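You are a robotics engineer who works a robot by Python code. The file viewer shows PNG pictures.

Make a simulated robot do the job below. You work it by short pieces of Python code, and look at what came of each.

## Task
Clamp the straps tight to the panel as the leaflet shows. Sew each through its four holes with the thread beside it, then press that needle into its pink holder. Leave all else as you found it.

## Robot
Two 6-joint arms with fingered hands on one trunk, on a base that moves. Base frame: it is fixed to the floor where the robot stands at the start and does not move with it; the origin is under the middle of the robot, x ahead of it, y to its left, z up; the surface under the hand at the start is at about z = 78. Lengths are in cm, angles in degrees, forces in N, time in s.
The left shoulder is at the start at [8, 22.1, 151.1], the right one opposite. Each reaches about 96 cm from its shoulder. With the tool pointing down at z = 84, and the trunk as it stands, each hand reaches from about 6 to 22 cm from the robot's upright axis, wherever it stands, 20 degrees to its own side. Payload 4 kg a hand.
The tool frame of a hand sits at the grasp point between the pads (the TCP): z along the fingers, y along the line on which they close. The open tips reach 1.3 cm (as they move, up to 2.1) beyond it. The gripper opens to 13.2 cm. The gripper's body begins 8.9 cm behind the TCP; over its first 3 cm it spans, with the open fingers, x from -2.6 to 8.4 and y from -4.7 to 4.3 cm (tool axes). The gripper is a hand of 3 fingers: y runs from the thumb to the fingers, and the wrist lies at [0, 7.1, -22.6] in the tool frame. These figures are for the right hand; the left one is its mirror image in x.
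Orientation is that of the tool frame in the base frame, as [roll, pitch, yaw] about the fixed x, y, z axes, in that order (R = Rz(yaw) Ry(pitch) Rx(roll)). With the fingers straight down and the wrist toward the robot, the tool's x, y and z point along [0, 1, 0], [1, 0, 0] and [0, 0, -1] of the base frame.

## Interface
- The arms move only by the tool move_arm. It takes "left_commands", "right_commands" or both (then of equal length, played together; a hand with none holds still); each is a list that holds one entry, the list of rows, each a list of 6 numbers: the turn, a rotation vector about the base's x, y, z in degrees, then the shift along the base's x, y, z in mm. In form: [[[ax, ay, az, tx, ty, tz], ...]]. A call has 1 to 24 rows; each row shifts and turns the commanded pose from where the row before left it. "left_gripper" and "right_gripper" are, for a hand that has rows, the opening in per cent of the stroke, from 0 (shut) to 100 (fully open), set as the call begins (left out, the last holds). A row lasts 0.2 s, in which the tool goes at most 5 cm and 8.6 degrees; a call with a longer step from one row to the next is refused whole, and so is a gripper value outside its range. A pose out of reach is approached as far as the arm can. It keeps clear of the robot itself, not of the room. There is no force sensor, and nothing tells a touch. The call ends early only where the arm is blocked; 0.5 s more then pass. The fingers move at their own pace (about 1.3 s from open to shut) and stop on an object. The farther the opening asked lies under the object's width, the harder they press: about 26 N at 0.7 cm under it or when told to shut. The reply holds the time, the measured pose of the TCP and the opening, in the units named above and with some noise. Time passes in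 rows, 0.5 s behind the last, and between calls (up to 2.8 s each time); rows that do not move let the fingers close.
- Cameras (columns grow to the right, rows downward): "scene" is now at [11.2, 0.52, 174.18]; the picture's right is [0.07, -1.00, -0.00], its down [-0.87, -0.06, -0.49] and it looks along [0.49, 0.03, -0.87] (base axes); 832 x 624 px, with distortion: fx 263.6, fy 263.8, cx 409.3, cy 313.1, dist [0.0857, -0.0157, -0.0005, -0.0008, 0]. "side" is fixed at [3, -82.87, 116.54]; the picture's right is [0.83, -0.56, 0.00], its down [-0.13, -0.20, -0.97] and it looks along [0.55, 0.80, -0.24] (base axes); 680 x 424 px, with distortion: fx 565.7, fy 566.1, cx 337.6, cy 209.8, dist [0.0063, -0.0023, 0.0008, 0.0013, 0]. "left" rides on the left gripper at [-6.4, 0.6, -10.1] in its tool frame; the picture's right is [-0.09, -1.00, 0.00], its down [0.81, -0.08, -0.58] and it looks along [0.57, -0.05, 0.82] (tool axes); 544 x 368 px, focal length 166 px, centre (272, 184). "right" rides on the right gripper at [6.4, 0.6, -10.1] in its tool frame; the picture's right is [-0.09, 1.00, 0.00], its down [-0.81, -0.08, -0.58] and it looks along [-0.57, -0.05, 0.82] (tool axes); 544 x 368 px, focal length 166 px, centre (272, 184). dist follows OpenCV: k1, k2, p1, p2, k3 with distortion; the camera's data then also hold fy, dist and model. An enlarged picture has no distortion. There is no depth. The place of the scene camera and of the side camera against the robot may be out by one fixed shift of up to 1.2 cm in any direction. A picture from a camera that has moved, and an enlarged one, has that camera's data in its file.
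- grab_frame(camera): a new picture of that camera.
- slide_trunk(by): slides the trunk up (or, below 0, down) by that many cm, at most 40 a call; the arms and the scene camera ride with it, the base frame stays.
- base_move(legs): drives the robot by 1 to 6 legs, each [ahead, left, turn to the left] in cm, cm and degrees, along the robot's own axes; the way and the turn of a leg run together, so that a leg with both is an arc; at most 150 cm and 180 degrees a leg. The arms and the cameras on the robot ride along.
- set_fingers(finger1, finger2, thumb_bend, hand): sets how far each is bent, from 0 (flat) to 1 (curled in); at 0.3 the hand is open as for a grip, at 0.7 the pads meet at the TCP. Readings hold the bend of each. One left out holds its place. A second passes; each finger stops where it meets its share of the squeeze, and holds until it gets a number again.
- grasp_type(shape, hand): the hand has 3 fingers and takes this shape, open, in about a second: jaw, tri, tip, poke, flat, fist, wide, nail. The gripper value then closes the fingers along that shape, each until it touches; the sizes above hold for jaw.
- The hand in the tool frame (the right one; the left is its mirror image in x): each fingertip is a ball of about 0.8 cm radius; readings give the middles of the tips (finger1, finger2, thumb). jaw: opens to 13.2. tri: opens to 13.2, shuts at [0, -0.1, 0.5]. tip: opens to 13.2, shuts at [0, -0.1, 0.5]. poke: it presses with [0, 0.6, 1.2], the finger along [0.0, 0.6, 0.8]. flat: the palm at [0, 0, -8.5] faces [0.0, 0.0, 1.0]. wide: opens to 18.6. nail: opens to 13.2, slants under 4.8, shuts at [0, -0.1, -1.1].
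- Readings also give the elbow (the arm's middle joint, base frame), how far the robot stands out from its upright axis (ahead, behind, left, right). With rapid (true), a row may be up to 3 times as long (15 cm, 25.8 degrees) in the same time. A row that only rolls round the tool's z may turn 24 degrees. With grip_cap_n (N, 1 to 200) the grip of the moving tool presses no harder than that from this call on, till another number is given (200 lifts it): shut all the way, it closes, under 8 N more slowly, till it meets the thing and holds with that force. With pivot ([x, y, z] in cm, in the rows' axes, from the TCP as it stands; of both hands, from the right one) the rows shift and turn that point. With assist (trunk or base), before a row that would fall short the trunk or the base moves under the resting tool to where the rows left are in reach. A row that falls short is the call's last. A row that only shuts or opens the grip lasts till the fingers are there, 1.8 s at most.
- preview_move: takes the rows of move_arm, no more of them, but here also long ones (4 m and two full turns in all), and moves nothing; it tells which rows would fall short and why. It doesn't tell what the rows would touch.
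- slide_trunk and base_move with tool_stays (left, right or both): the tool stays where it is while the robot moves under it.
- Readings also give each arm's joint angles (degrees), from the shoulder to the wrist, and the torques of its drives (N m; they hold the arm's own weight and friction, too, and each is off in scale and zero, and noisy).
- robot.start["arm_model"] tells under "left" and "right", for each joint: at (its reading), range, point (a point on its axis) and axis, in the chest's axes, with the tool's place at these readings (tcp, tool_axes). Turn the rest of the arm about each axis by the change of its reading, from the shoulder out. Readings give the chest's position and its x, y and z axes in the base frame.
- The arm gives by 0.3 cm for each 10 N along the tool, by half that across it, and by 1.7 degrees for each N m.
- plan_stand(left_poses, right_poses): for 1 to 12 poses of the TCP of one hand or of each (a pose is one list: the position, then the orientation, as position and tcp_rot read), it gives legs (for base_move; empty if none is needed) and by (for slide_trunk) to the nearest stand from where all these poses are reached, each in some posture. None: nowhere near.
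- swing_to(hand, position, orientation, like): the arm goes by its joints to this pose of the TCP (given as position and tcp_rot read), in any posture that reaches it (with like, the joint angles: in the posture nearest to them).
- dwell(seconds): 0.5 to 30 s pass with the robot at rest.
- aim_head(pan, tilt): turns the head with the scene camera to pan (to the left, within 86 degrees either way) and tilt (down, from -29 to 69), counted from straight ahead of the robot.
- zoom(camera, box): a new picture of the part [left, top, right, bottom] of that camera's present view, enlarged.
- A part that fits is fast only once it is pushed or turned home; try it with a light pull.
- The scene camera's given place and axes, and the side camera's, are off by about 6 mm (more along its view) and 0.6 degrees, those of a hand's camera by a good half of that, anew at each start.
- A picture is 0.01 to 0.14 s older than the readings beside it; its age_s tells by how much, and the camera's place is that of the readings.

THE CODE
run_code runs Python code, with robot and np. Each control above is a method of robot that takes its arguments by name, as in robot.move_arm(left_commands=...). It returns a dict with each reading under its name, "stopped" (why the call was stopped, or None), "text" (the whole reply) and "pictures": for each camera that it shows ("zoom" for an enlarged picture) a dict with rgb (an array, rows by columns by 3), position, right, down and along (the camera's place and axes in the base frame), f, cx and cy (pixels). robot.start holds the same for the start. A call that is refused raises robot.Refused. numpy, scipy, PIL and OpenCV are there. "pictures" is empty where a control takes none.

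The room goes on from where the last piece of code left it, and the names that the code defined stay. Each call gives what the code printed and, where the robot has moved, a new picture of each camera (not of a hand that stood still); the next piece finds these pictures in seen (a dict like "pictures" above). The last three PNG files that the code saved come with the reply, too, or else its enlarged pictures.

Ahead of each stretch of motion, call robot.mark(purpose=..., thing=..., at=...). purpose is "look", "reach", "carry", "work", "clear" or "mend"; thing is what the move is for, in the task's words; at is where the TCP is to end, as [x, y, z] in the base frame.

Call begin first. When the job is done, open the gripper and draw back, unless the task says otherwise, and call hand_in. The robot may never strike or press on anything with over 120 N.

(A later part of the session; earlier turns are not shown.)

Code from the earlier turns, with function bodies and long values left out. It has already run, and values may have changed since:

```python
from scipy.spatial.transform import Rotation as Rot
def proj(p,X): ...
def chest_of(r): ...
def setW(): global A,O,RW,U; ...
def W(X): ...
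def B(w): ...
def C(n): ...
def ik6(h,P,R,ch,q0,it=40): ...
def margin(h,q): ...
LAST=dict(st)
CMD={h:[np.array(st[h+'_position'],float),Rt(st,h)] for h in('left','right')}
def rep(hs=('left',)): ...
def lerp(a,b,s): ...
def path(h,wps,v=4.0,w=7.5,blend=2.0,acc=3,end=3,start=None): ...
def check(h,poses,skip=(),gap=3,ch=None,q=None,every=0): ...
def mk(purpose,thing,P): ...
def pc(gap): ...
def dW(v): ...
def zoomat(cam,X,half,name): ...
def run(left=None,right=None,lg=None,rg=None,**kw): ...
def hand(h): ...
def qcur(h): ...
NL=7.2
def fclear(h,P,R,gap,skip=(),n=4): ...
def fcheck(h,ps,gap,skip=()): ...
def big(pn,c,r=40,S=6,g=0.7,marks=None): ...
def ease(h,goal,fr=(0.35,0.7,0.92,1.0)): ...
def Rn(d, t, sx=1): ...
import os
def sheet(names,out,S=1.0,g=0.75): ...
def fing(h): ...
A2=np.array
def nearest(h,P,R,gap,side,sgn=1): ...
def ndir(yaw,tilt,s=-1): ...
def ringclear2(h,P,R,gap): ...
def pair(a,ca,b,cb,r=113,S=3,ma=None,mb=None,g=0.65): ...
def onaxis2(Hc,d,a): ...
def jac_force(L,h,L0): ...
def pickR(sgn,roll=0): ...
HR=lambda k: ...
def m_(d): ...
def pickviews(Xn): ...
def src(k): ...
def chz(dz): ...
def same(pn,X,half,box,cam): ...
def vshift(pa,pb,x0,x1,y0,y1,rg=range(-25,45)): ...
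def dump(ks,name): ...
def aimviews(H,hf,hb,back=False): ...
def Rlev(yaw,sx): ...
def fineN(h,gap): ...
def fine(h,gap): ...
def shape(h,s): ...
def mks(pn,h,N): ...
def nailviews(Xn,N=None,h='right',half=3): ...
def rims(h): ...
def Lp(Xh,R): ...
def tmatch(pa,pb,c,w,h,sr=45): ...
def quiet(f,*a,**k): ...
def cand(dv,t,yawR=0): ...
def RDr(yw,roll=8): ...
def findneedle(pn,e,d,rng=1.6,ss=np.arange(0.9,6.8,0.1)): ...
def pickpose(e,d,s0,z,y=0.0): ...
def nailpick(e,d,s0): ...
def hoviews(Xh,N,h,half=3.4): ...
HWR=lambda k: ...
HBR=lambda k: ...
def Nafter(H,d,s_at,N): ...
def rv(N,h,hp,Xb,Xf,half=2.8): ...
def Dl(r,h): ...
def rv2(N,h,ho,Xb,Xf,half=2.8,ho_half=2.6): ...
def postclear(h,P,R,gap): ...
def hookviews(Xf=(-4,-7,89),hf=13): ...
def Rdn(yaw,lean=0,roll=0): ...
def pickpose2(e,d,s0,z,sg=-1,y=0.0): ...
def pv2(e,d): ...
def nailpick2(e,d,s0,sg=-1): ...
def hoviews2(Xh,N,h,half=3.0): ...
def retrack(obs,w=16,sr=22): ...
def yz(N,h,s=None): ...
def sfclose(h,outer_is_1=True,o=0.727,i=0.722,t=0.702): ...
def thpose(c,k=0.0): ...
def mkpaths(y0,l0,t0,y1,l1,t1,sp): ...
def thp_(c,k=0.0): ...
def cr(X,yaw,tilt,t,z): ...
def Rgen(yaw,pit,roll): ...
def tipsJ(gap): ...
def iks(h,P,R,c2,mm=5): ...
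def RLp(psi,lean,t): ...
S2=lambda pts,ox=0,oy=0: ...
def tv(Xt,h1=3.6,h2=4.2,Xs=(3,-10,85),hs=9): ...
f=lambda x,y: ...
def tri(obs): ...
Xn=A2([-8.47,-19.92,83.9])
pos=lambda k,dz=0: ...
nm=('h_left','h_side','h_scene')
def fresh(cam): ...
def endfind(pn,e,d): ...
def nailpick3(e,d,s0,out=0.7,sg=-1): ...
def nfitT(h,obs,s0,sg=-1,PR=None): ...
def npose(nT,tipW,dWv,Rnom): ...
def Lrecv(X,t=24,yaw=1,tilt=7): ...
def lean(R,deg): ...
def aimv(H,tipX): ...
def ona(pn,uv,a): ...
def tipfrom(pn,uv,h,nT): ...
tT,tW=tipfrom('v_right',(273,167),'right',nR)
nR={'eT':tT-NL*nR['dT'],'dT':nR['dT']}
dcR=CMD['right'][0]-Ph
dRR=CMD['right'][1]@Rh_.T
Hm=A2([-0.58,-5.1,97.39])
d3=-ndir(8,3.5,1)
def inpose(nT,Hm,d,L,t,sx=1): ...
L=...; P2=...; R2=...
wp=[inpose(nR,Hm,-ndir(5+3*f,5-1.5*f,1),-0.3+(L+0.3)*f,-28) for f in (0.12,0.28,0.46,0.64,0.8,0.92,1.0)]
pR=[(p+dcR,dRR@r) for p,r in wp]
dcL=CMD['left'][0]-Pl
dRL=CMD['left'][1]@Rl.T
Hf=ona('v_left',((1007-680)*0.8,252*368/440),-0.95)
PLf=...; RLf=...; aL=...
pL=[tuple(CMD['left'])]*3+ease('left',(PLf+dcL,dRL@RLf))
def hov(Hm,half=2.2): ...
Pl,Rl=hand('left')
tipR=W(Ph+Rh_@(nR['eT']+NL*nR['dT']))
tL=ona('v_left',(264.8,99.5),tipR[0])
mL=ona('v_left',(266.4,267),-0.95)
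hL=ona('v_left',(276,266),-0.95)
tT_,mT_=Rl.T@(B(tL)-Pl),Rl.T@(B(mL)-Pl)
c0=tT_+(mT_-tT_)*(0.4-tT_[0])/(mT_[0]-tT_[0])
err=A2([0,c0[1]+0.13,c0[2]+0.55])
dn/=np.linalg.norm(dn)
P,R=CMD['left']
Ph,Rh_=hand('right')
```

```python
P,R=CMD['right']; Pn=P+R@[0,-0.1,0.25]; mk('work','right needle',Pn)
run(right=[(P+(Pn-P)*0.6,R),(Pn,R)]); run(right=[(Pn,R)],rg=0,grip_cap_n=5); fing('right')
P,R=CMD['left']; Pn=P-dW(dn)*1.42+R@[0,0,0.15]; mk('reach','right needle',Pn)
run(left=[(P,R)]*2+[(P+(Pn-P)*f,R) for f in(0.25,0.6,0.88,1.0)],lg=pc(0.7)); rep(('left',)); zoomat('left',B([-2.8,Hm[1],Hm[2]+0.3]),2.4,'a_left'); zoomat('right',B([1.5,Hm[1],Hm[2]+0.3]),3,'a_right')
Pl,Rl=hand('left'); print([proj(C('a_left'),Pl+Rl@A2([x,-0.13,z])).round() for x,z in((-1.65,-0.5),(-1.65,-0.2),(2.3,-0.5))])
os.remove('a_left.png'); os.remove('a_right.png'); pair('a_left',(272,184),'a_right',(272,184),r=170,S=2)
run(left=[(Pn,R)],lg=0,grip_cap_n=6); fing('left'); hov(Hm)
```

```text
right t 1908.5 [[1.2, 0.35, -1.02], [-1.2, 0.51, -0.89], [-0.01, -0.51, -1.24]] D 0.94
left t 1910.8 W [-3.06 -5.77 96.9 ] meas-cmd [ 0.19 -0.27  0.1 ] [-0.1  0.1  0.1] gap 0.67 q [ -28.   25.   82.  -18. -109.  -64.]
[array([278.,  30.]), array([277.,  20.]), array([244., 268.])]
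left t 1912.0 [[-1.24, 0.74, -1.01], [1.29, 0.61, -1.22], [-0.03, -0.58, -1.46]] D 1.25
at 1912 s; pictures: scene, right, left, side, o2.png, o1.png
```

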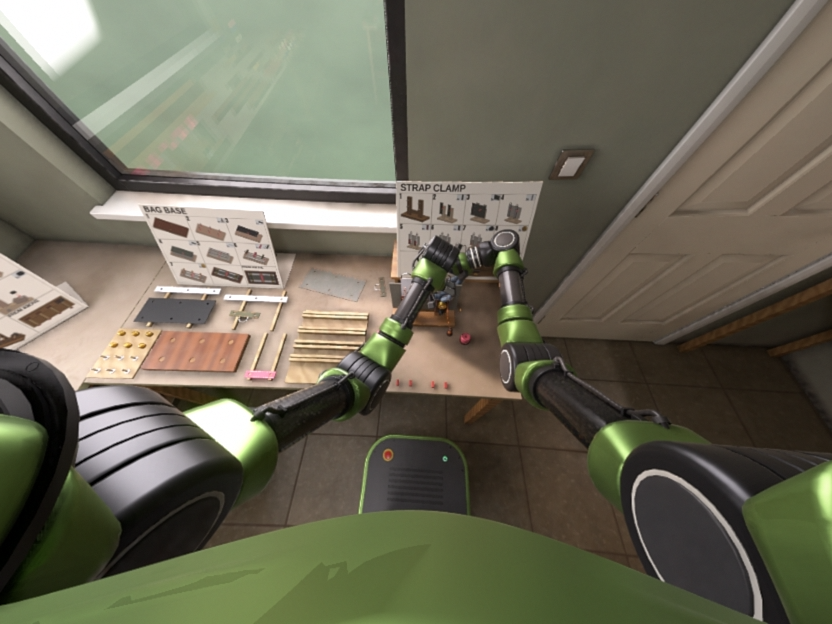

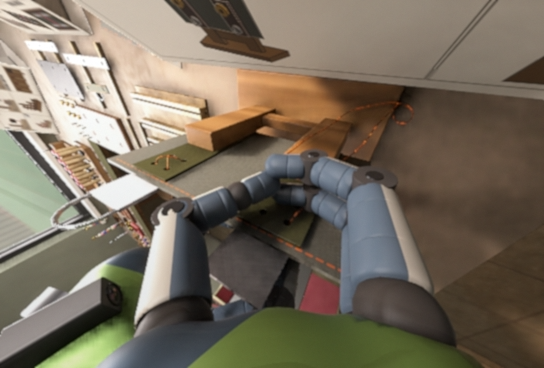

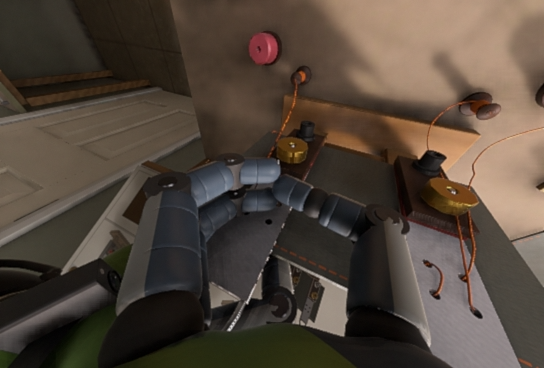

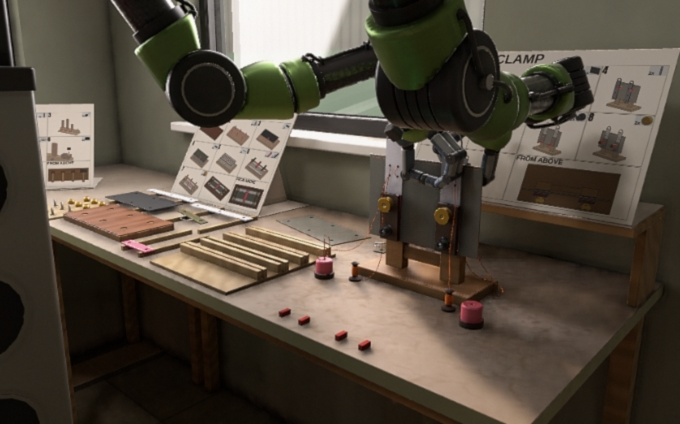

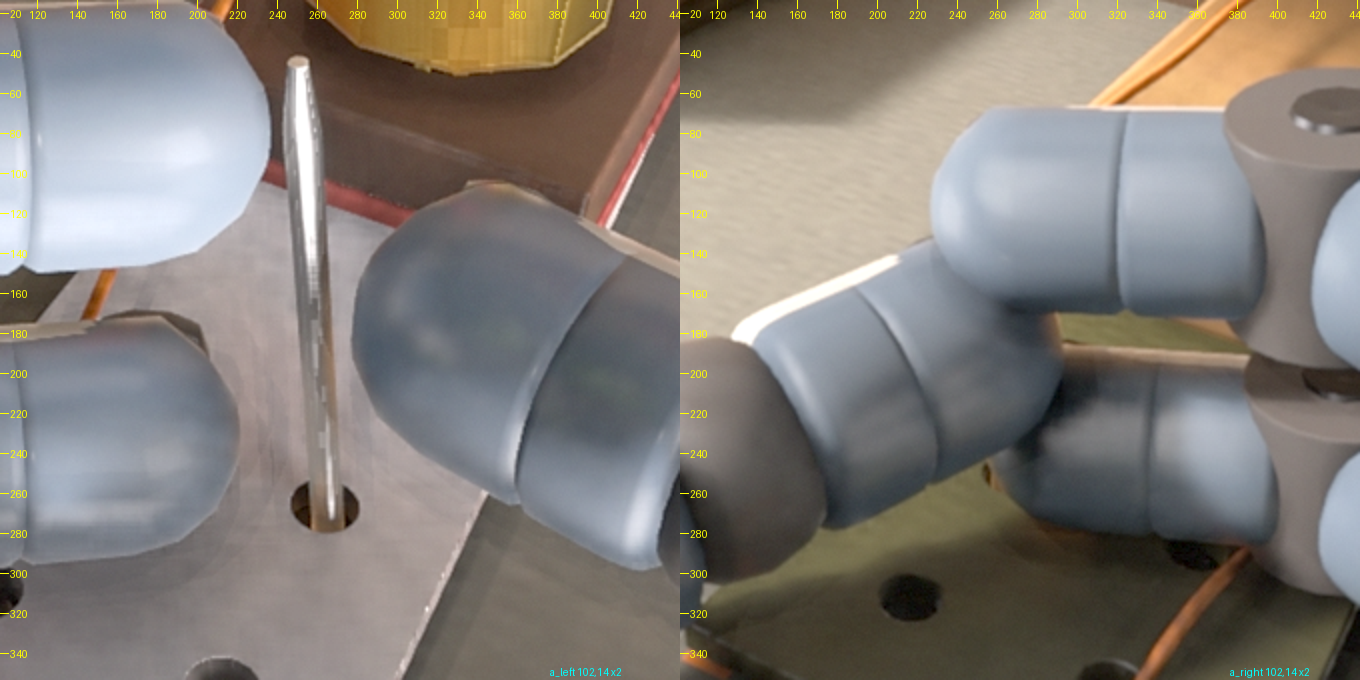

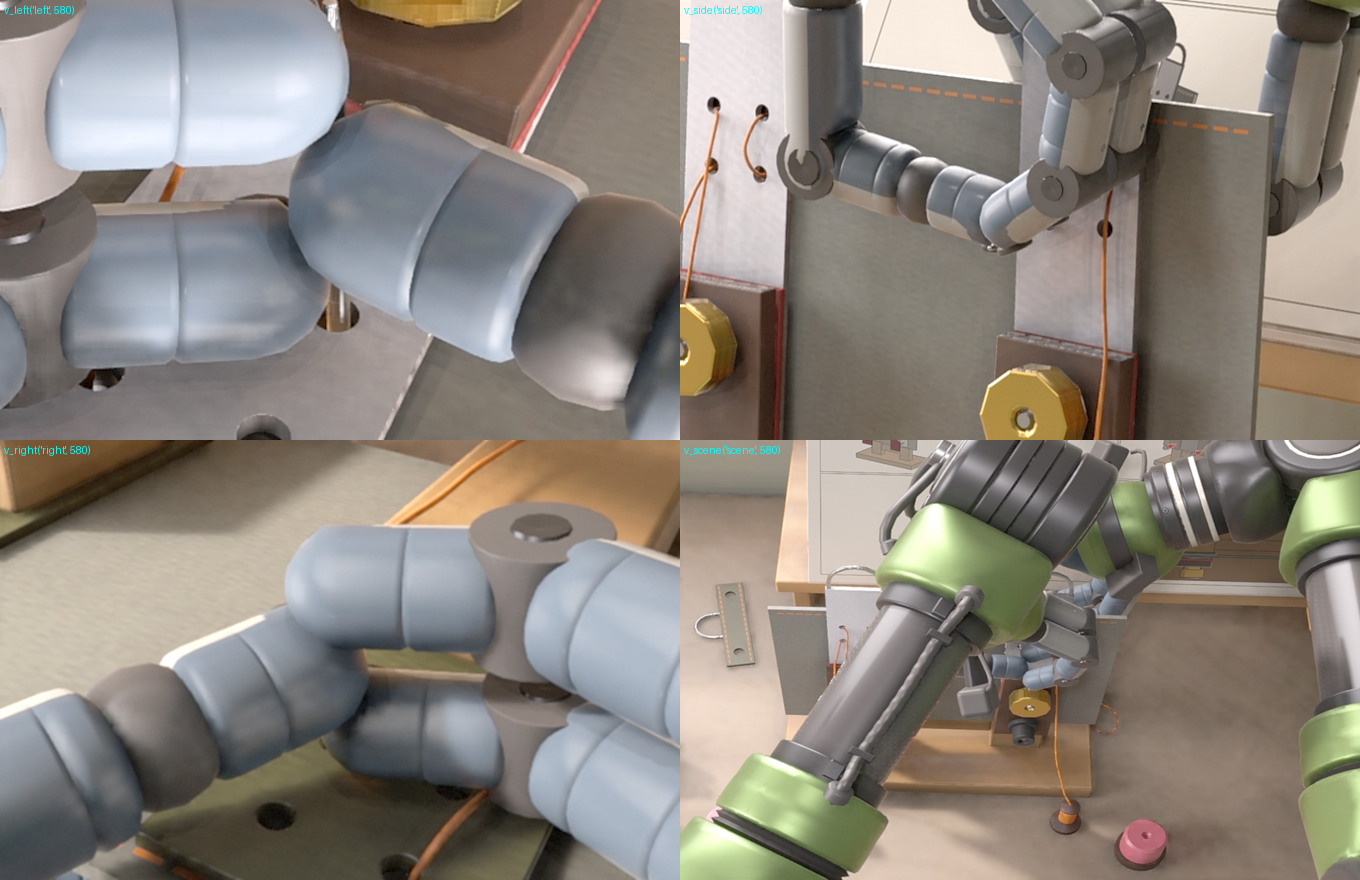

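```python
Pl,Rl=hand('left'); nL={'eT':A2([5.7,-0.5,-0.4]),'dT':A2([-1,0.085,0])/np.hypot(1,0.085)}; print('eye',W(Pl+Rl@nL['eT']),'dir',RW.T@Rl@nL['dT'])
Hf=A2([-0.95,-5.0,97.45]); ch=chest_of(LAST); q0=qcur('left'); out=[]
for az in(10,25,40):
  for el in(25,35,45,55):
    v=A2([-np.cos(np.radians(az))*np.cos(np.radians(el)),np.sin(np.radians(az))*np.cos(np.radians(el)),np.sin(np.radians(el))])
    b=None
    for t in(30,50,70,90):
      for ya in(0,-25,-50):
        x=Rot.from_euler('z',ya,degrees=True).apply(-v); R=RW@Rn(x,t,1); P=B(Hf+51*v)-R@nL['eT']; q,e=ik6('left',P,R,ch,q0)
        if e<0.05:
            m=margin('left',q)
            if b is None or m>b[0]: b=(round(m),t,ya,W(P).round(),q.round())
    print(az,el,b)
```

```text
eye [ 2.42 -4.87 97.86] dir [-0.99 -0.11 -0.09]
10 25 (-28, 90, 0, array([-51.,   3., 122.]), array([  18.,  -43.,  160.,   66., -143.,  -59.]))
10 35 (-23, 90, 0, array([-46.,   3., 130.]), array([   7.,  -15.,  164.,  110., -138.,    8.]))
10 45 (-9, 90, 0, array([-40.,   2., 138.]), array([   1.,   12.,  156.,  127., -124.,   42.]))
10 55 (-2, 90, 0, array([-33.,   0., 144.]), array([  -2.,   29.,  142.,  130., -117.,   54.]))
25 25 (-52, 30, -50, array([-45.,  19., 121.]), array([ -34.,    8.,  160.,  -93., -156., -224.]))
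25 35 (-36, 90, 0, array([-43.,  14., 130.]), array([  24.,    2.,  147.,  153., -151.,   26.]))
25 45 (-20, 90, 0, array([-37.,  11., 138.]), array([  14.,   20.,  141.,  154., -135.,   43.]))
25 55 (-13, 90, 0, array([-30.,   8., 144.]), array([   6.,   34.,  128.,  150., -128.,   52.]))
40 25 (-44, 30, 0, array([-41.,  28., 121.]), array([   7.,   12.,  154.,  -80., -155., -216.]))
40 35 (-44, 90, 0, array([-37.,  24., 130.]), array([  26.,   17.,  126.,  183., -159.,   45.]))
40 45 (-32, 90, 0, array([-32.,  20., 138.]), array([  17.,   29.,  121.,  175., -147.,   50.]))
40 55 (-25, 90, 0, array([-26.,  15., 144.]), array([   8.,   41.,  111.,  169., -140.,   56.]))
at 1912 s; pictures: none, as the robot has not moved
```

```python
for az in(35,50,60,70):
  for el in(5,15,25):
    v=A2([-np.cos(np.radians(az))*np.cos(np.radians(el)),np.sin(np.radians(az))*np.cos(np.radians(el)),np.sin(np.radians(el))])
    b=None
    for ro in(-45,-25,0,25):
      for ya in(15,0,-25):
       for le in(0,-20):
        R=Rdn(-az+ya,le,-ro); P=B(Hf+51*v)-R@nL['eT']; q,e=ik6('left',P,R,ch,q0)
        if e<0.05:
            m=min(margin('left',q),25)-0.1*(abs(ya)+abs(le)+abs(ro))
            if b is None or m>b[0]: b=(round(m),round(margin('left',q)),'roll',-ro,'dyaw',ya,'lean',le,W(P).round(),q.round())
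    print(az,el,b)
print([round(float(x),1) for x in (RW.T@Rl)[:,2]],[round(float(x),1) for x in (RW.T@Rdn(0,-7,-24))[:,2]])
```

```text
35 5 (-10, -10, 'roll', 0, 'dyaw', 0, 'lean', 0, array([-48.,  27., 101.]), array([-33., -64., 157., -40., -91., -93.]))
35 15 (-20, -13, 'roll', -25, 'dyaw', -25, 'lean', -20, array([-45.,  27., 109.]), array([  62.,  -27.,  159.,   26., -123., -185.]))
35 25 (-27, -24, 'roll', 25, 'dyaw', 0, 'lean', 0, array([-44.,  25., 118.]), array([ -86.,  -24.,  169., -120., -139., -146.]))
50 5 (4, 10, 'roll', 45, 'dyaw', 15, 'lean', 0, array([-38.,  37., 101.]), array([-38., -56., 136., -84., -92., -80.]))
50 15 (-5, 1, 'roll', 45, 'dyaw', 0, 'lean', -20, array([-35.,  38., 109.]), array([103., -49., 146., -95.,  78., -69.]))
50 25 (-12, -7, 'roll', 0, 'dyaw', -25, 'lean', -20, array([-32.,  35., 117.]), array([  57.,    1.,  154.,   47., -121., -177.]))
60 5 (11, 19, 'roll', 45, 'dyaw', 15, 'lean', -20, array([-29.,  44., 100.]), array([ 70., -39., 128., -93.,  40., -74.]))
60 15 (-4, -3, 'roll', 0, 'dyaw', 15, 'lean', 0, array([-30.,  41., 110.]), array([  37.,   -7.,  149.,   -5., -102., -175.]))
60 25 (-3, -1, 'roll', 0, 'dyaw', 0, 'lean', -20, array([-27.,  39., 117.]), array([  51.,    5.,  148.,   31., -115., -170.]))
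70 5 (-9, -3, 'roll', -25, 'dyaw', 15, 'lean', -20, array([-22.,  46., 100.]), array([  48.,   10.,  107.,   19., -104., -175.]))
70 15 (-7, -4, 'roll', 0, 'dyaw', 15, 'lean', -20, array([-21.,  45., 108.]), array([  49.,    3.,  130.,   24.,  -95., -176.]))
70 25 (2, 6, 'roll', 0, 'dyaw', 15, 'lean', -20, array([-20.,  42., 117.]), array([  44.,   12.,  138.,   22., -109., -166.]))
[0.1, -0.4, -0.9] [0.1, -0.4, -0.9]
at 1912 s; pictures: none, as the robot has not moved
```

```python
res=[]
for az in(45,55,65,75):
  for el in(0,10,20):
    v=A2([-np.cos(np.radians(az))*np.cos(np.radians(el)),np.sin(np.radians(az))*np.cos(np.radians(el)),np.sin(np.radians(el))])
    b=None
    for ro in(-25,0,25,50):
      for yw in(-40,-25,-10,5):
       for le in(0,-15,-30):
        R=Rdn(yw,le,ro); an=np.degrees(np.arccos((RW.T@R)[:,0]@-v))
        if an>55: continue
        P=B(Hf+51*v)-R@nL['eT']; q,e=ik6('left',P,R,ch,A2([30,0,120,0,-90,-130.]))
        if e<0.05:
            m=min(margin('left',q),15)-0.15*an
            if b is None or m>b[0]: b=(round(m),round(margin('left',q)),'an',round(an),'yaw',yw,'lean',le,'roll',ro,W(P).round(),q.round())
    print(az,el,b)
```

```text
45 0 (5, 8, 'an', 20, 'yaw', -25, 'lean', 0, 'roll', 25, array([-42.,  33.,  97.]), array([ -40.,  -54.,  139.,  -63., -101.,  -79.]))
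45 10 (-5, -4, 'an', 11, 'yaw', -40, 'lean', 0, 'roll', -25, array([-41.,  34., 106.]), array([  44.,  -18.,  151.,   -2., -118., -175.]))
45 20 (-16, -10, 'an', 39, 'yaw', -25, 'lean', -30, 'roll', 50, array([-38.,  33., 112.]), array([  37.,  -76.,  149.,   14.,   22., -174.]))
55 0 (13, 18, 'an', 10, 'yaw', -40, 'lean', -15, 'roll', 50, array([-34.,  41.,  96.]), array([  75.,  -48.,  121.,  -67.,   40., -108.]))
55 10 (8, 12, 'an', 29, 'yaw', -25, 'lean', -30, 'roll', 50, array([-33.,  40., 104.]), array([ 69., -54., 134., -64.,  30., -99.]))
55 20 (-5, 2, 'an', 48, 'yaw', -10, 'lean', 0, 'roll', 50, array([-34.,  35., 114.]), array([ -29.,  -28.,  145.,  -99., -107., -118.]))
65 0 (13, 30, 'an', 16, 'yaw', -40, 'lean', -15, 'roll', 50, array([-26.,  46.,  96.]), array([  49.,  -36.,  117.,  -46.,   14., -125.]))
65 10 (10, 17, 'an', 33, 'yaw', -25, 'lean', -30, 'roll', 50, array([-26.,  44., 104.]), array([  44.,  -40.,  130.,  -25.,    4., -136.]))
65 20 (-4, 2, 'an', 42, 'yaw', -25, 'lean', -30, 'roll', 50, array([-25.,  42., 112.]), array([  34.,  -41.,  145.,  -39.,  -13., -123.]))
75 0 (10, 22, 'an', 35, 'yaw', -40, 'lean', 0, 'roll', 25, array([-19.,  48.,  97.]), array([  28.,  -15.,  121.,  -28.,  -46., -150.]))
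75 10 (10, 17, 'an', 30, 'yaw', -40, 'lean', -15, 'roll', 50, array([-17.,  48., 105.]), array([  36.,  -25.,  126.,  -15.,  -11., -155.]))
75 20 (5, 12, 'an', 49, 'yaw', -40, 'lean', -15, 'roll', 0, array([-18.,  44., 113.]), array([  37.,   10.,  134.,    3., -101., -160.]))
at 1912 s; pictures: none, as the robot has not moved
```

```python
P,R=CMD['right']; pR=[(P,R)]*2+path('right',[(P+dW([1.5,0,0.7]),R),(P+dW([2.6,-1.5,5.5]),R)],v=1.2,blend=0.8,acc=2,end=3)
R0=CMD['left'][1]; dcL=CMD['left'][0]-hand('left')[0]; e0=W(CMD['left'][0]-dcL+R0@nL['eT']); dn=RW.T@R0@nL['dT']
vv=lambda az,el:A2([-np.cos(np.radians(az))*np.cos(np.radians(el)),np.sin(np.radians(az))*np.cos(np.radians(el)),np.sin(np.radians(el))])
ep=lambda E,R:(B(E)-R@nL['eT']+dcL,R)
Rend=Rdn(-27,-12,5)
w0=[(CMD['left'][0]+dW(dn)*k,R0) for k in(0.15,0.5,1.1,1.9,2.8,3.7)]
Rl_=lambda f:lerp((Pl,R0),(Pl,Rend),f)[1]
wps=[ep(e0+dn*5.5,R0),ep(Hf+9*vv(25,0),Rl_(0.3)),ep(Hf+20*vv(55,3),Rl_(0.7)),ep(Hf+38*vv(66,4),Rend)]
pL=w0+path('left',wps,v=1.9,w=4,blend=3,acc=2,end=4,start=w0[-1]); check('left',pL+path('left',[ep(Hf+53*vv(66,4),Rend)],start=pL[-1]),gap=0,every=4)
mk('work','right thread',pL[-1][0]); run(left=[tuple(CMD['left'])]*3+pL,right=pR,rg=pc(1.4)); fing('left'); rep(('left','right'))
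def pullv(hb='right',hf='left',nT=None):
    zoomat(hb,B([1,-6,95]),7,'v_b'); P,R=hand(hf); zoomat(hf,P+R@(nT['eT']*0.4),4.5,'v_f'); zoomat('side',B([-3,-5,90]),13,'v_side'); zoomat('scene',B([-8,5,95]),22,'v_scene')
    nm=['v_b','v_f','v_side','v_scene']; [os.remove(n+'.png') for n in nm]; sheet(nm,'o1.png',g=0.6)
pullv(nT=nL)
```

```text
0 [-3.4 -5.5 96.8] [ -28.   25.   81.  -18. -108.  -64.] [(0.2, 'sR', 'tip'), (0.5, 'pan', 'tip')]
   4 [-6.  -5.8 96.6] [ -30.   22.   86.  -18. -110.  -63.] [(2.2, 'nutR', 'tip'), (2.7, 'redR', 'tip')]
   8 [-11.   -4.1  96.2] [ -33.   15.   97.  -22. -113.  -66.] [(5.9, 'nutR', 'tip'), (7.1, 'sL', 'box')]
   12 [-15.4   1.8  96.1] [ -33.    5.  109.  -31. -112.  -76.] [(11.0, 'nutL', 'tip'), (11.2, 'sL', 'box')]
   16 [-17.    9.1  96.5] [ -28.   -3.  117.  -36. -107.  -88.] [(12.0, 'nutL', 'tip'), (13.3, 'redL', 'tip')]
   20 [-18.5  16.4  97. ] [ -20.  -10.  125.  -38. -100.  -98.] [(15.4, 'rack', 'tip'), (15.7, 'nutL', 'tip')]
   24 [-19.9  23.7  97.6] [  -8.  -15.  130.  -36.  -90. -110.] [(15.3, 'rack', 'tip'), (17.8, 'holdL', 'tip')]
   28 [-21.2  30.6  98.2] [   6.  -19.  133.  -31.  -79. -122.] [(15.9, 'rack', 'tip'), (18.5, 'table', 'tip')]
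   32 [-23.   35.4  98.5] [  18.  -20.  134.  -24.  -74. -133.] [(16.5, 'rack', 'tip'), (18.9, 'table', 'tip')]
   36 [-27.6  45.7  99.3] [  45.  -17.  133.   -4.  -70. -158.] [(18.4, 'rack', 'tip'), (19.7, 'table', 'tip')]
left 37 rows; ikerr 0.0 joint margin (np.float64(1.7), 10, array([ -34.,    9.,  103.,  -27., -113.,  -70.])) max step 9 end q [  45.  -17.  133.   -4.  -70. -158.] 
   clear [(0.2, 'sR', 'tip', 0), (0.5, 'pan', 'tip', 0), (0.8, 'gR', 'tip', 0), (1.5, 'nutR', 'tip', 2)]
left t 1920.6 [[-1.22, 0.48, -1.15], [1.17, 0.43, -1.26], [-0.04, -0.47, -1.42]] D 0.92
left t 1920.6 W [-21.36  31.69  98.49] meas-cmd [ 0.13 -0.31  0.22] [ 0.   0.1 -0. ] gap 0.01 q [   8.  -20.  134.  -30.  -78. -125.]
right t 1920.6 W [  4.31  -5.86 102.46] meas-cmd [ 0.17  0.24 -0.21] [0.1 0.5 0.1] gap 1.4 q [   1.   35.   65.   69. -101.   92.]
at 1922 s; pictures: scene, right, left, side, o1.png
```

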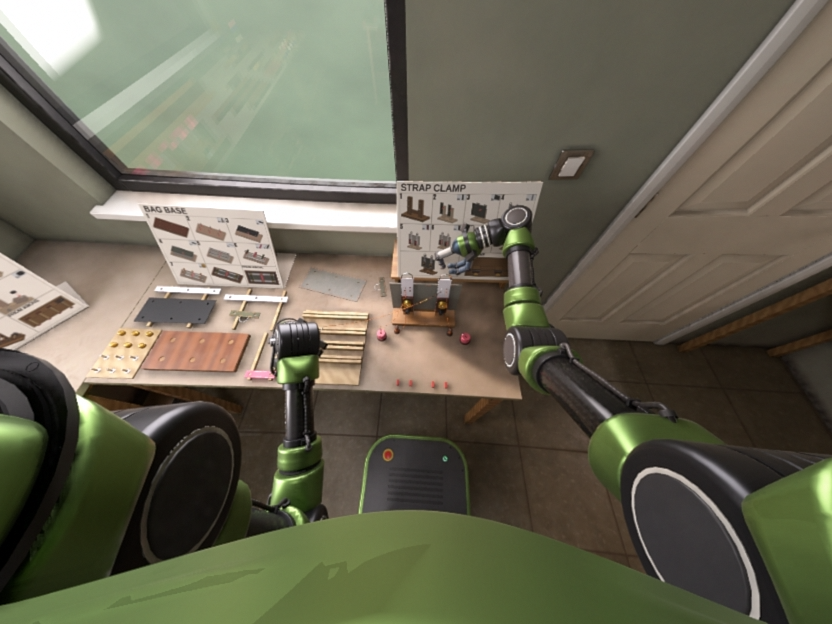

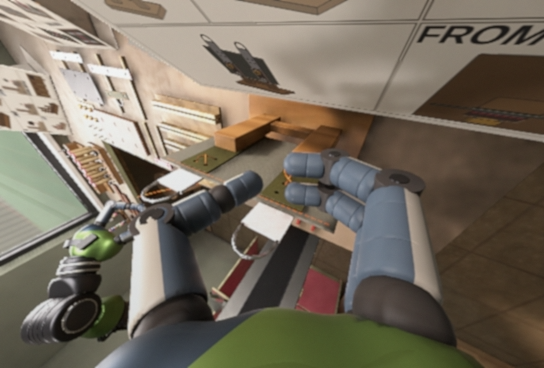

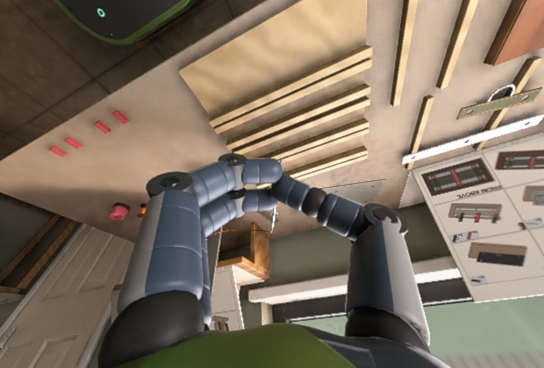

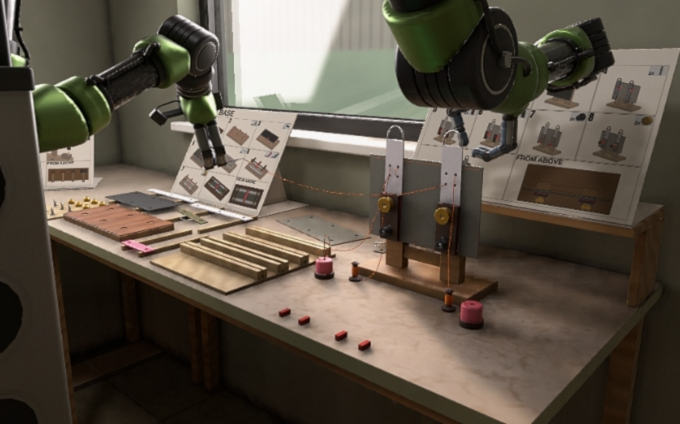

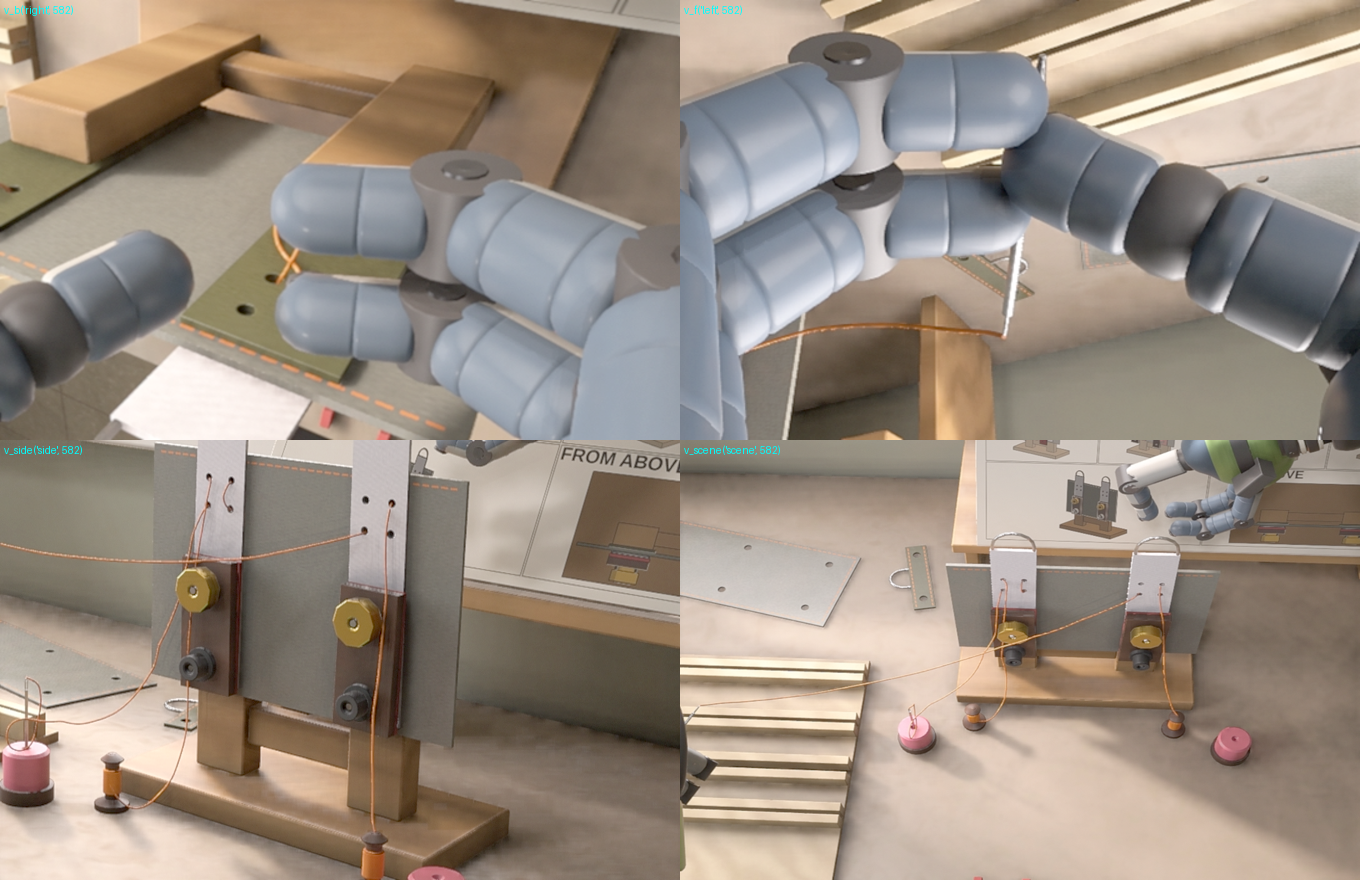

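```python
pL=path('left',[ep(Hf+42.3*vv(66,4),Rend)],v=0.9,acc=2,end=3); mk('work','right thread',pL[-1][0]); run(left=pL); fing('left')
def pullv2(hb,hf,nT,Xb=(0.5,-5.8,98.3),Xs=(-1,-5.8,98.3)):
    zoomat(hb,B(Xb),3,'v_b'); P,R=hand(hf); zoomat(hf,P+R@(nT['eT']*0.4),4.5,'v_f'); zoomat('side',B(Xs),2.2,'v_side'); zoomat('side',B([-6,5,92]),16,'v_scene')
    nm=['v_b','v_f','v_side','v_scene']; [os.remove(n+'.png') for n in nm]; sheet(nm,'o1.png',g=0.6)
pullv2('right','left',nL)
```

```text
left t 1923.9 [[-1.22, 0.48, -1.15], [1.17, 0.43, -1.26], [-0.04, -0.47, -1.42]] D 0.92
at 1924 s; pictures: scene, left, side, o1.png
```

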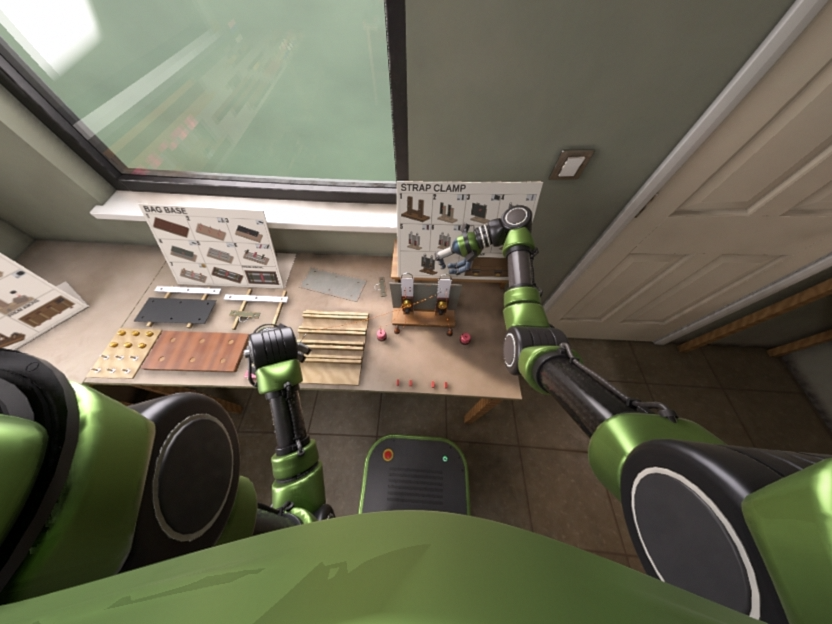

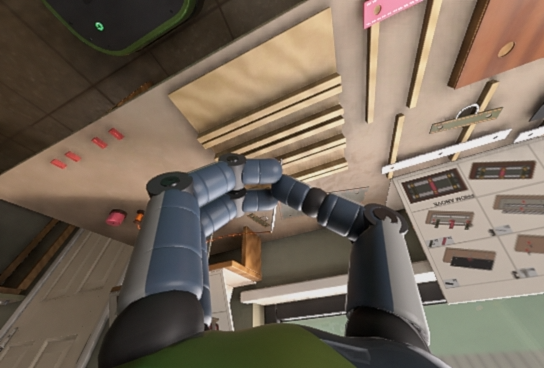

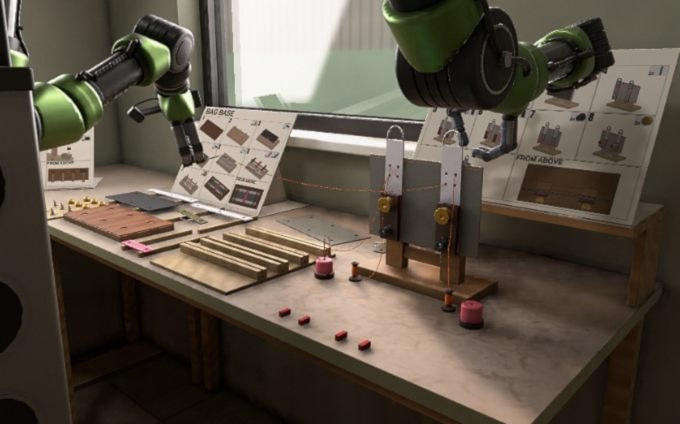

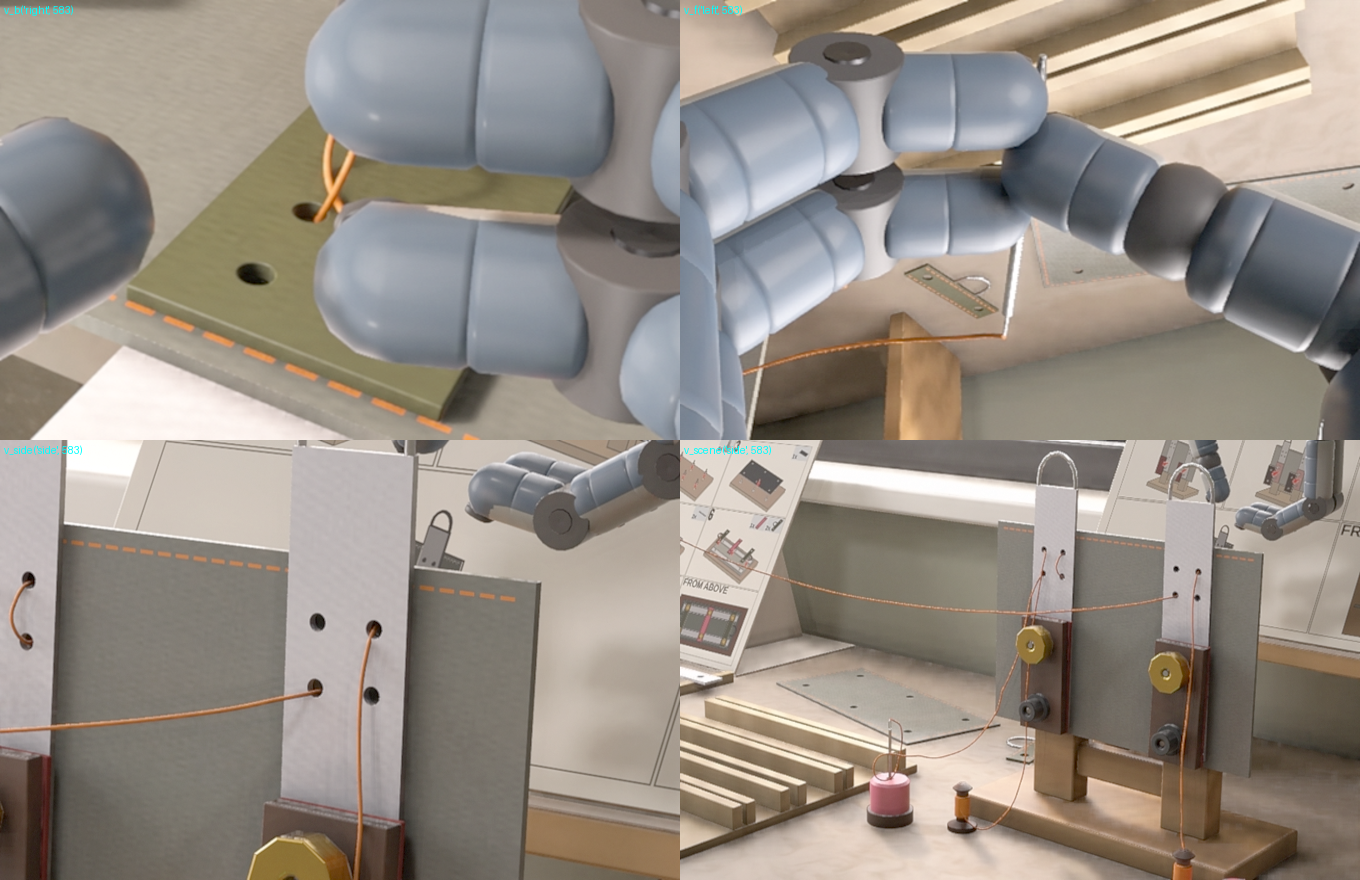

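```python
pL=path('left',[ep(Hf+45.8*vv(66,4),Rend)],v=0.7,acc=2,end=3); mk('work','right thread',pL[-1][0]); run(left=pL); fing('left'); rep(('left',))
pullv2('right','left',nL)
```

```text
left t 1925.9 [[-1.22, 0.48, -1.15], [1.17, 0.43, -1.26], [-0.04, -0.47, -1.42]] D 0.92
left t 1925.9 W [-24.5   38.96  98.97] meas-cmd [ 0.16 -0.15  0.16] [ 0.1 -0.1  0.1] gap 0.01 q [  28.  -21.  136.  -17.  -71. -142.]
at 1927 s; pictures: scene, left, side, o1.png
```

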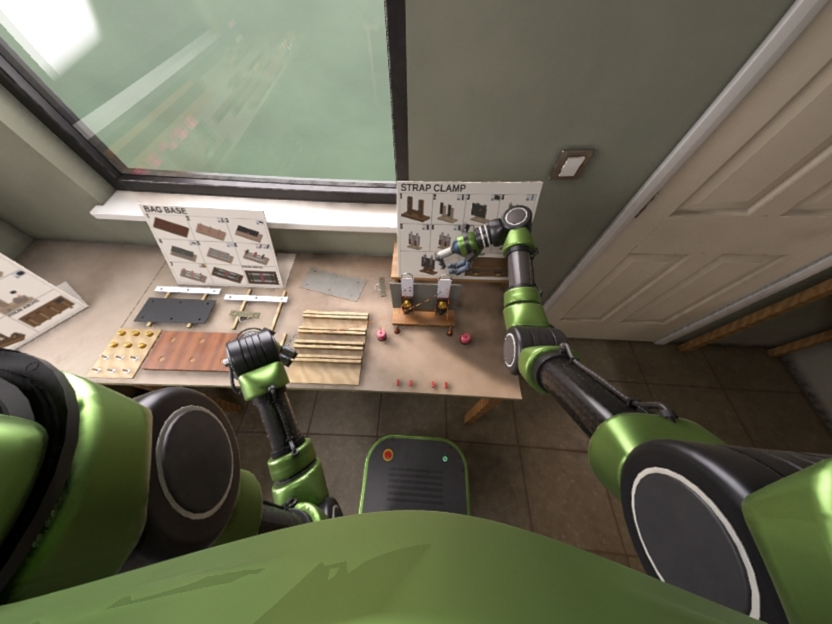

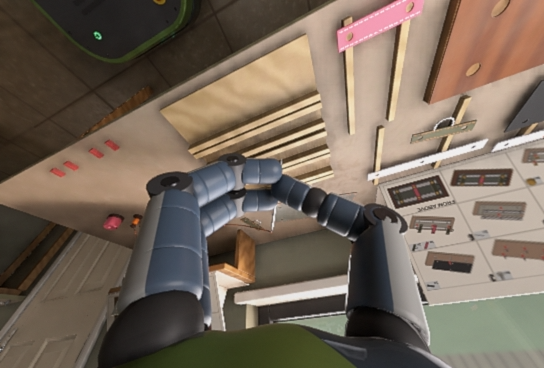

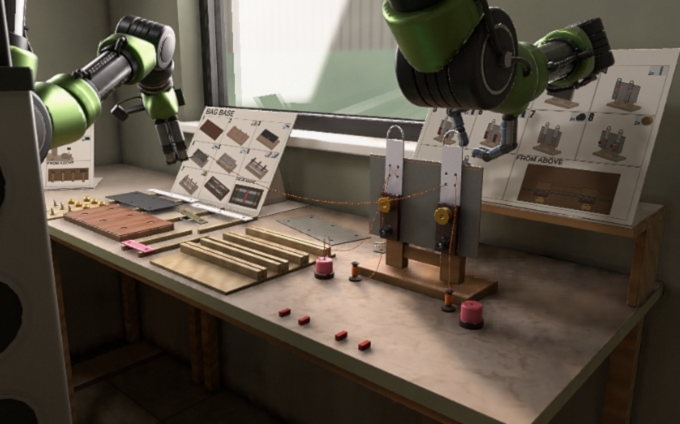

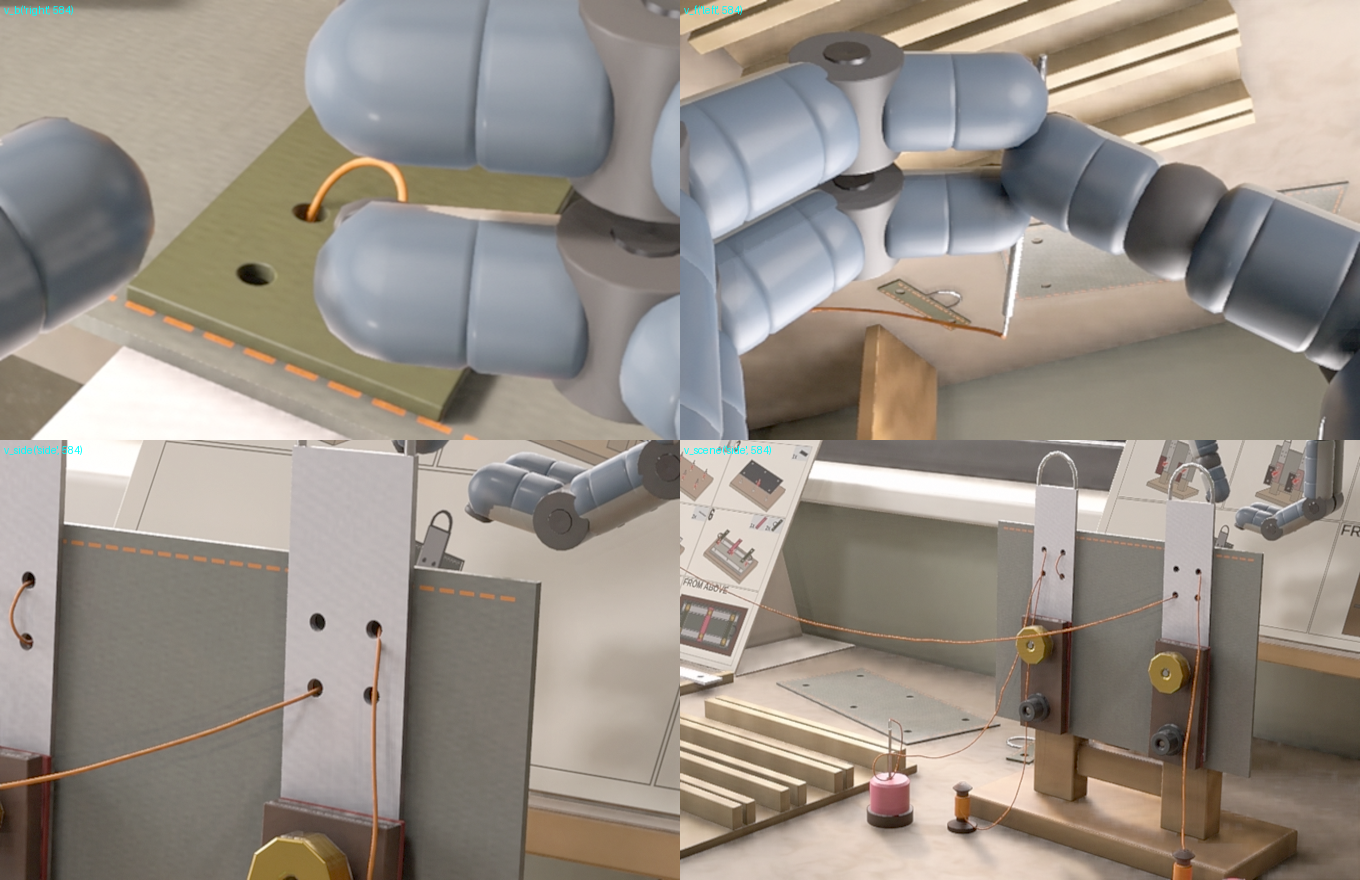

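```python
ch=chest_of(LAST); p0=path('left',[ep(Hf+47.8*vv(66,4),Rend)],v=0.6,acc=2,end=2)
Rs=Rdn(-45,0,8); print((RW.T@Rs)[:,1].round(2),(RW.T@RDr(-45-90))[:,1].round(2))
Ps=B([-19.8,5.6,77.6])-dW([0.12,-0.2,0.1])
wps=[(B([-29,24,96]),Rdn(-32,-12,5)),(B([-24,6,91]),Rdn(-42,-6,8)),(B([-16.6,2.4,84]),Rs),(Ps+dW([0.8,-0.8,1.3]),Rs),(Ps,Rs)]
p1=path('left',wps[:3],v=2.8,w=5,blend=5,acc=3,end=2,start=p0[-1]); p1+=path('left',wps[3:],v=1.2,blend=0.6,acc=1,end=4,start=p1[-1])
check('left',p0+p1,gap=0,every=4); fcheck('left',p1[:-2],-0.5)
Rpk=Rdn(135,0,8); Ppk=B([-17,2.9,82])
print(iks('left',Ppk,Rpk,ch),fclear('left',Ppk-[0,0,4],Rpk,1.5,n=5))
mk('work','right thread',p0[-1][0]); run(left=p0); zoomat('right',B([0.5,-5.8,98.3]),3,'v_b')
mk('carry','right needle',Ps); run(left=p1); fing('left'); rep(('left',))
Pl,Rl=hand('left'); Xn=Pl+Rl@[2,0,-0.4]; zoomat('left',Xn,5,'v_f'); zoomat('side',Xn,3.5,'v_side'); zoomat('side',B([-9,-2,86]),13,'v_scene')
nm=['v_b','v_f','v_side','v_scene']; [os.remove(n+'.png') for n in nm]; sheet(nm,'o1.png',g=0.6)
```

```text
[-0.7  -0.7  -0.14] [-0.7  -0.7   0.14]
   0 [-24.8  39.3  98.8] [  28.  -21.  135.  -17.  -71. -142.] [(17.2, 'rack', 'tip'), (19.2, 'table', 'tip')]
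   4 [-25.5  40.9  99. ] [  33.  -20.  135.  -14.  -71. -146.] [(17.5, 'rack', 'tip'), (19.3, 'table', 'tip')]
   8 [-27.1  33.2  97.6] [  16.  -29.  138.  -24.  -69. -131.] [(16.6, 'rack', 'tip'), (18.0, 'table', 'tip')]
   12 [-28.3  22.8  95.6] [ -17.  -33.  137.  -41.  -81. -104.] [(15.2, 'rack', 'tip'), (16.0, 'table', 'tip')]
   16 [-25.9  12.7  92.9] [-39. -21. 125. -47. -94. -94.] [(13.3, 'table', 'tip'), (13.9, 'rack', 'tip')]
   20 [-21.2   4.7  88.3] [-45.  -6. 105. -48. -95. -93.] [(8.8, 'table', 'tip'), (13.2, 'holdL', 'tip')]
   24 [-17.    2.8  83.1] [-43.   3.  87. -48. -88. -91.] [(3.7, 'table', 'tip'), (8.4, 'spoolL', 'finger')]
   28 [-18.7   4.6  79.6] [-42.  -0.  84. -48. -84. -87.] [(0.2, 'table', 'tip'), (7.5, 'holdL', 'finger')]
   32 [-19.9   5.8  77.5] [-42.  -2.  83. -49. -82. -85.] [(-0.9, 'table', 'tip'), (6.9, 'holdL', 'finger')]
left 33 rows; ikerr 0.0 joint margin (np.float64(8.1), 10, array([   1.,  -33.,  139.,  -33.,  -73., -117.])) max step 9 end q [-42.  -2.  83. -49. -82. -85.] 
   clear [(-0.9, 'table', 'tip', 31), (6.9, 'holdL', 'finger', 31), (7.8, 'spoolL', 'finger', 28), (9.0, 'capL', 'finger', 23)]
  fine left [(0.3, 'table', 'fing', 25), (6.4, 'holdL', 'thumb', 25), (7.3, 'spoolL', 'thumb', 23), (8.6, 'capL', 'thumb', 18), (8.9, 'nutL', 'thumb', 18)]
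[array([ -15.94,   11.96,   73.18,   43.05, -107.67,   66.17]), array([ -15.95,   11.97,   73.17, -136.95,  107.66, -113.83])] [(-0.0, 'table', 'fing'), (3.0, 'pan', 'wrist'), (3.0, 'sL', 'wrist'), (3.1, 'nutL', 'wrist'), (3.5, 'gL', 'wrist')]
Traceback (most recent call last):
  File "code824", line 10, in <module>
    mk('carry','right needle',Ps); run(left=p1); fing('left'); rep(('left',))
                                   ~~~^^^^^^^^^
  File "code60", line 11, in run
    if 'fall short' in pv['text']: raise RuntimeError('preview: '+pv['text'])
                                   ^^^^^^^^^^^^^^^^^^^^^^^^^^^^^^^^^^^^^^^^^^
RuntimeError: preview: left hand would fall short: row 3, 4, 5, 6, 7, 8, 9, 10, 11, 12, 13, 14 (row 3: the arm would meet the robot's body; short by 2.7 cm and 1.0 degrees; another posture of the arm reaches the last pose; with assist the robot looks for a place from which the rows are in reach)
left fingertips at the last pose, as now bent (base frame): [[43.8, -7.9, 92.2], [45.9, -9.0, 92.5], [45.3, -7.6, 92.7]]
at 1929 s; pictures: scene, left, side, v_b.png
```

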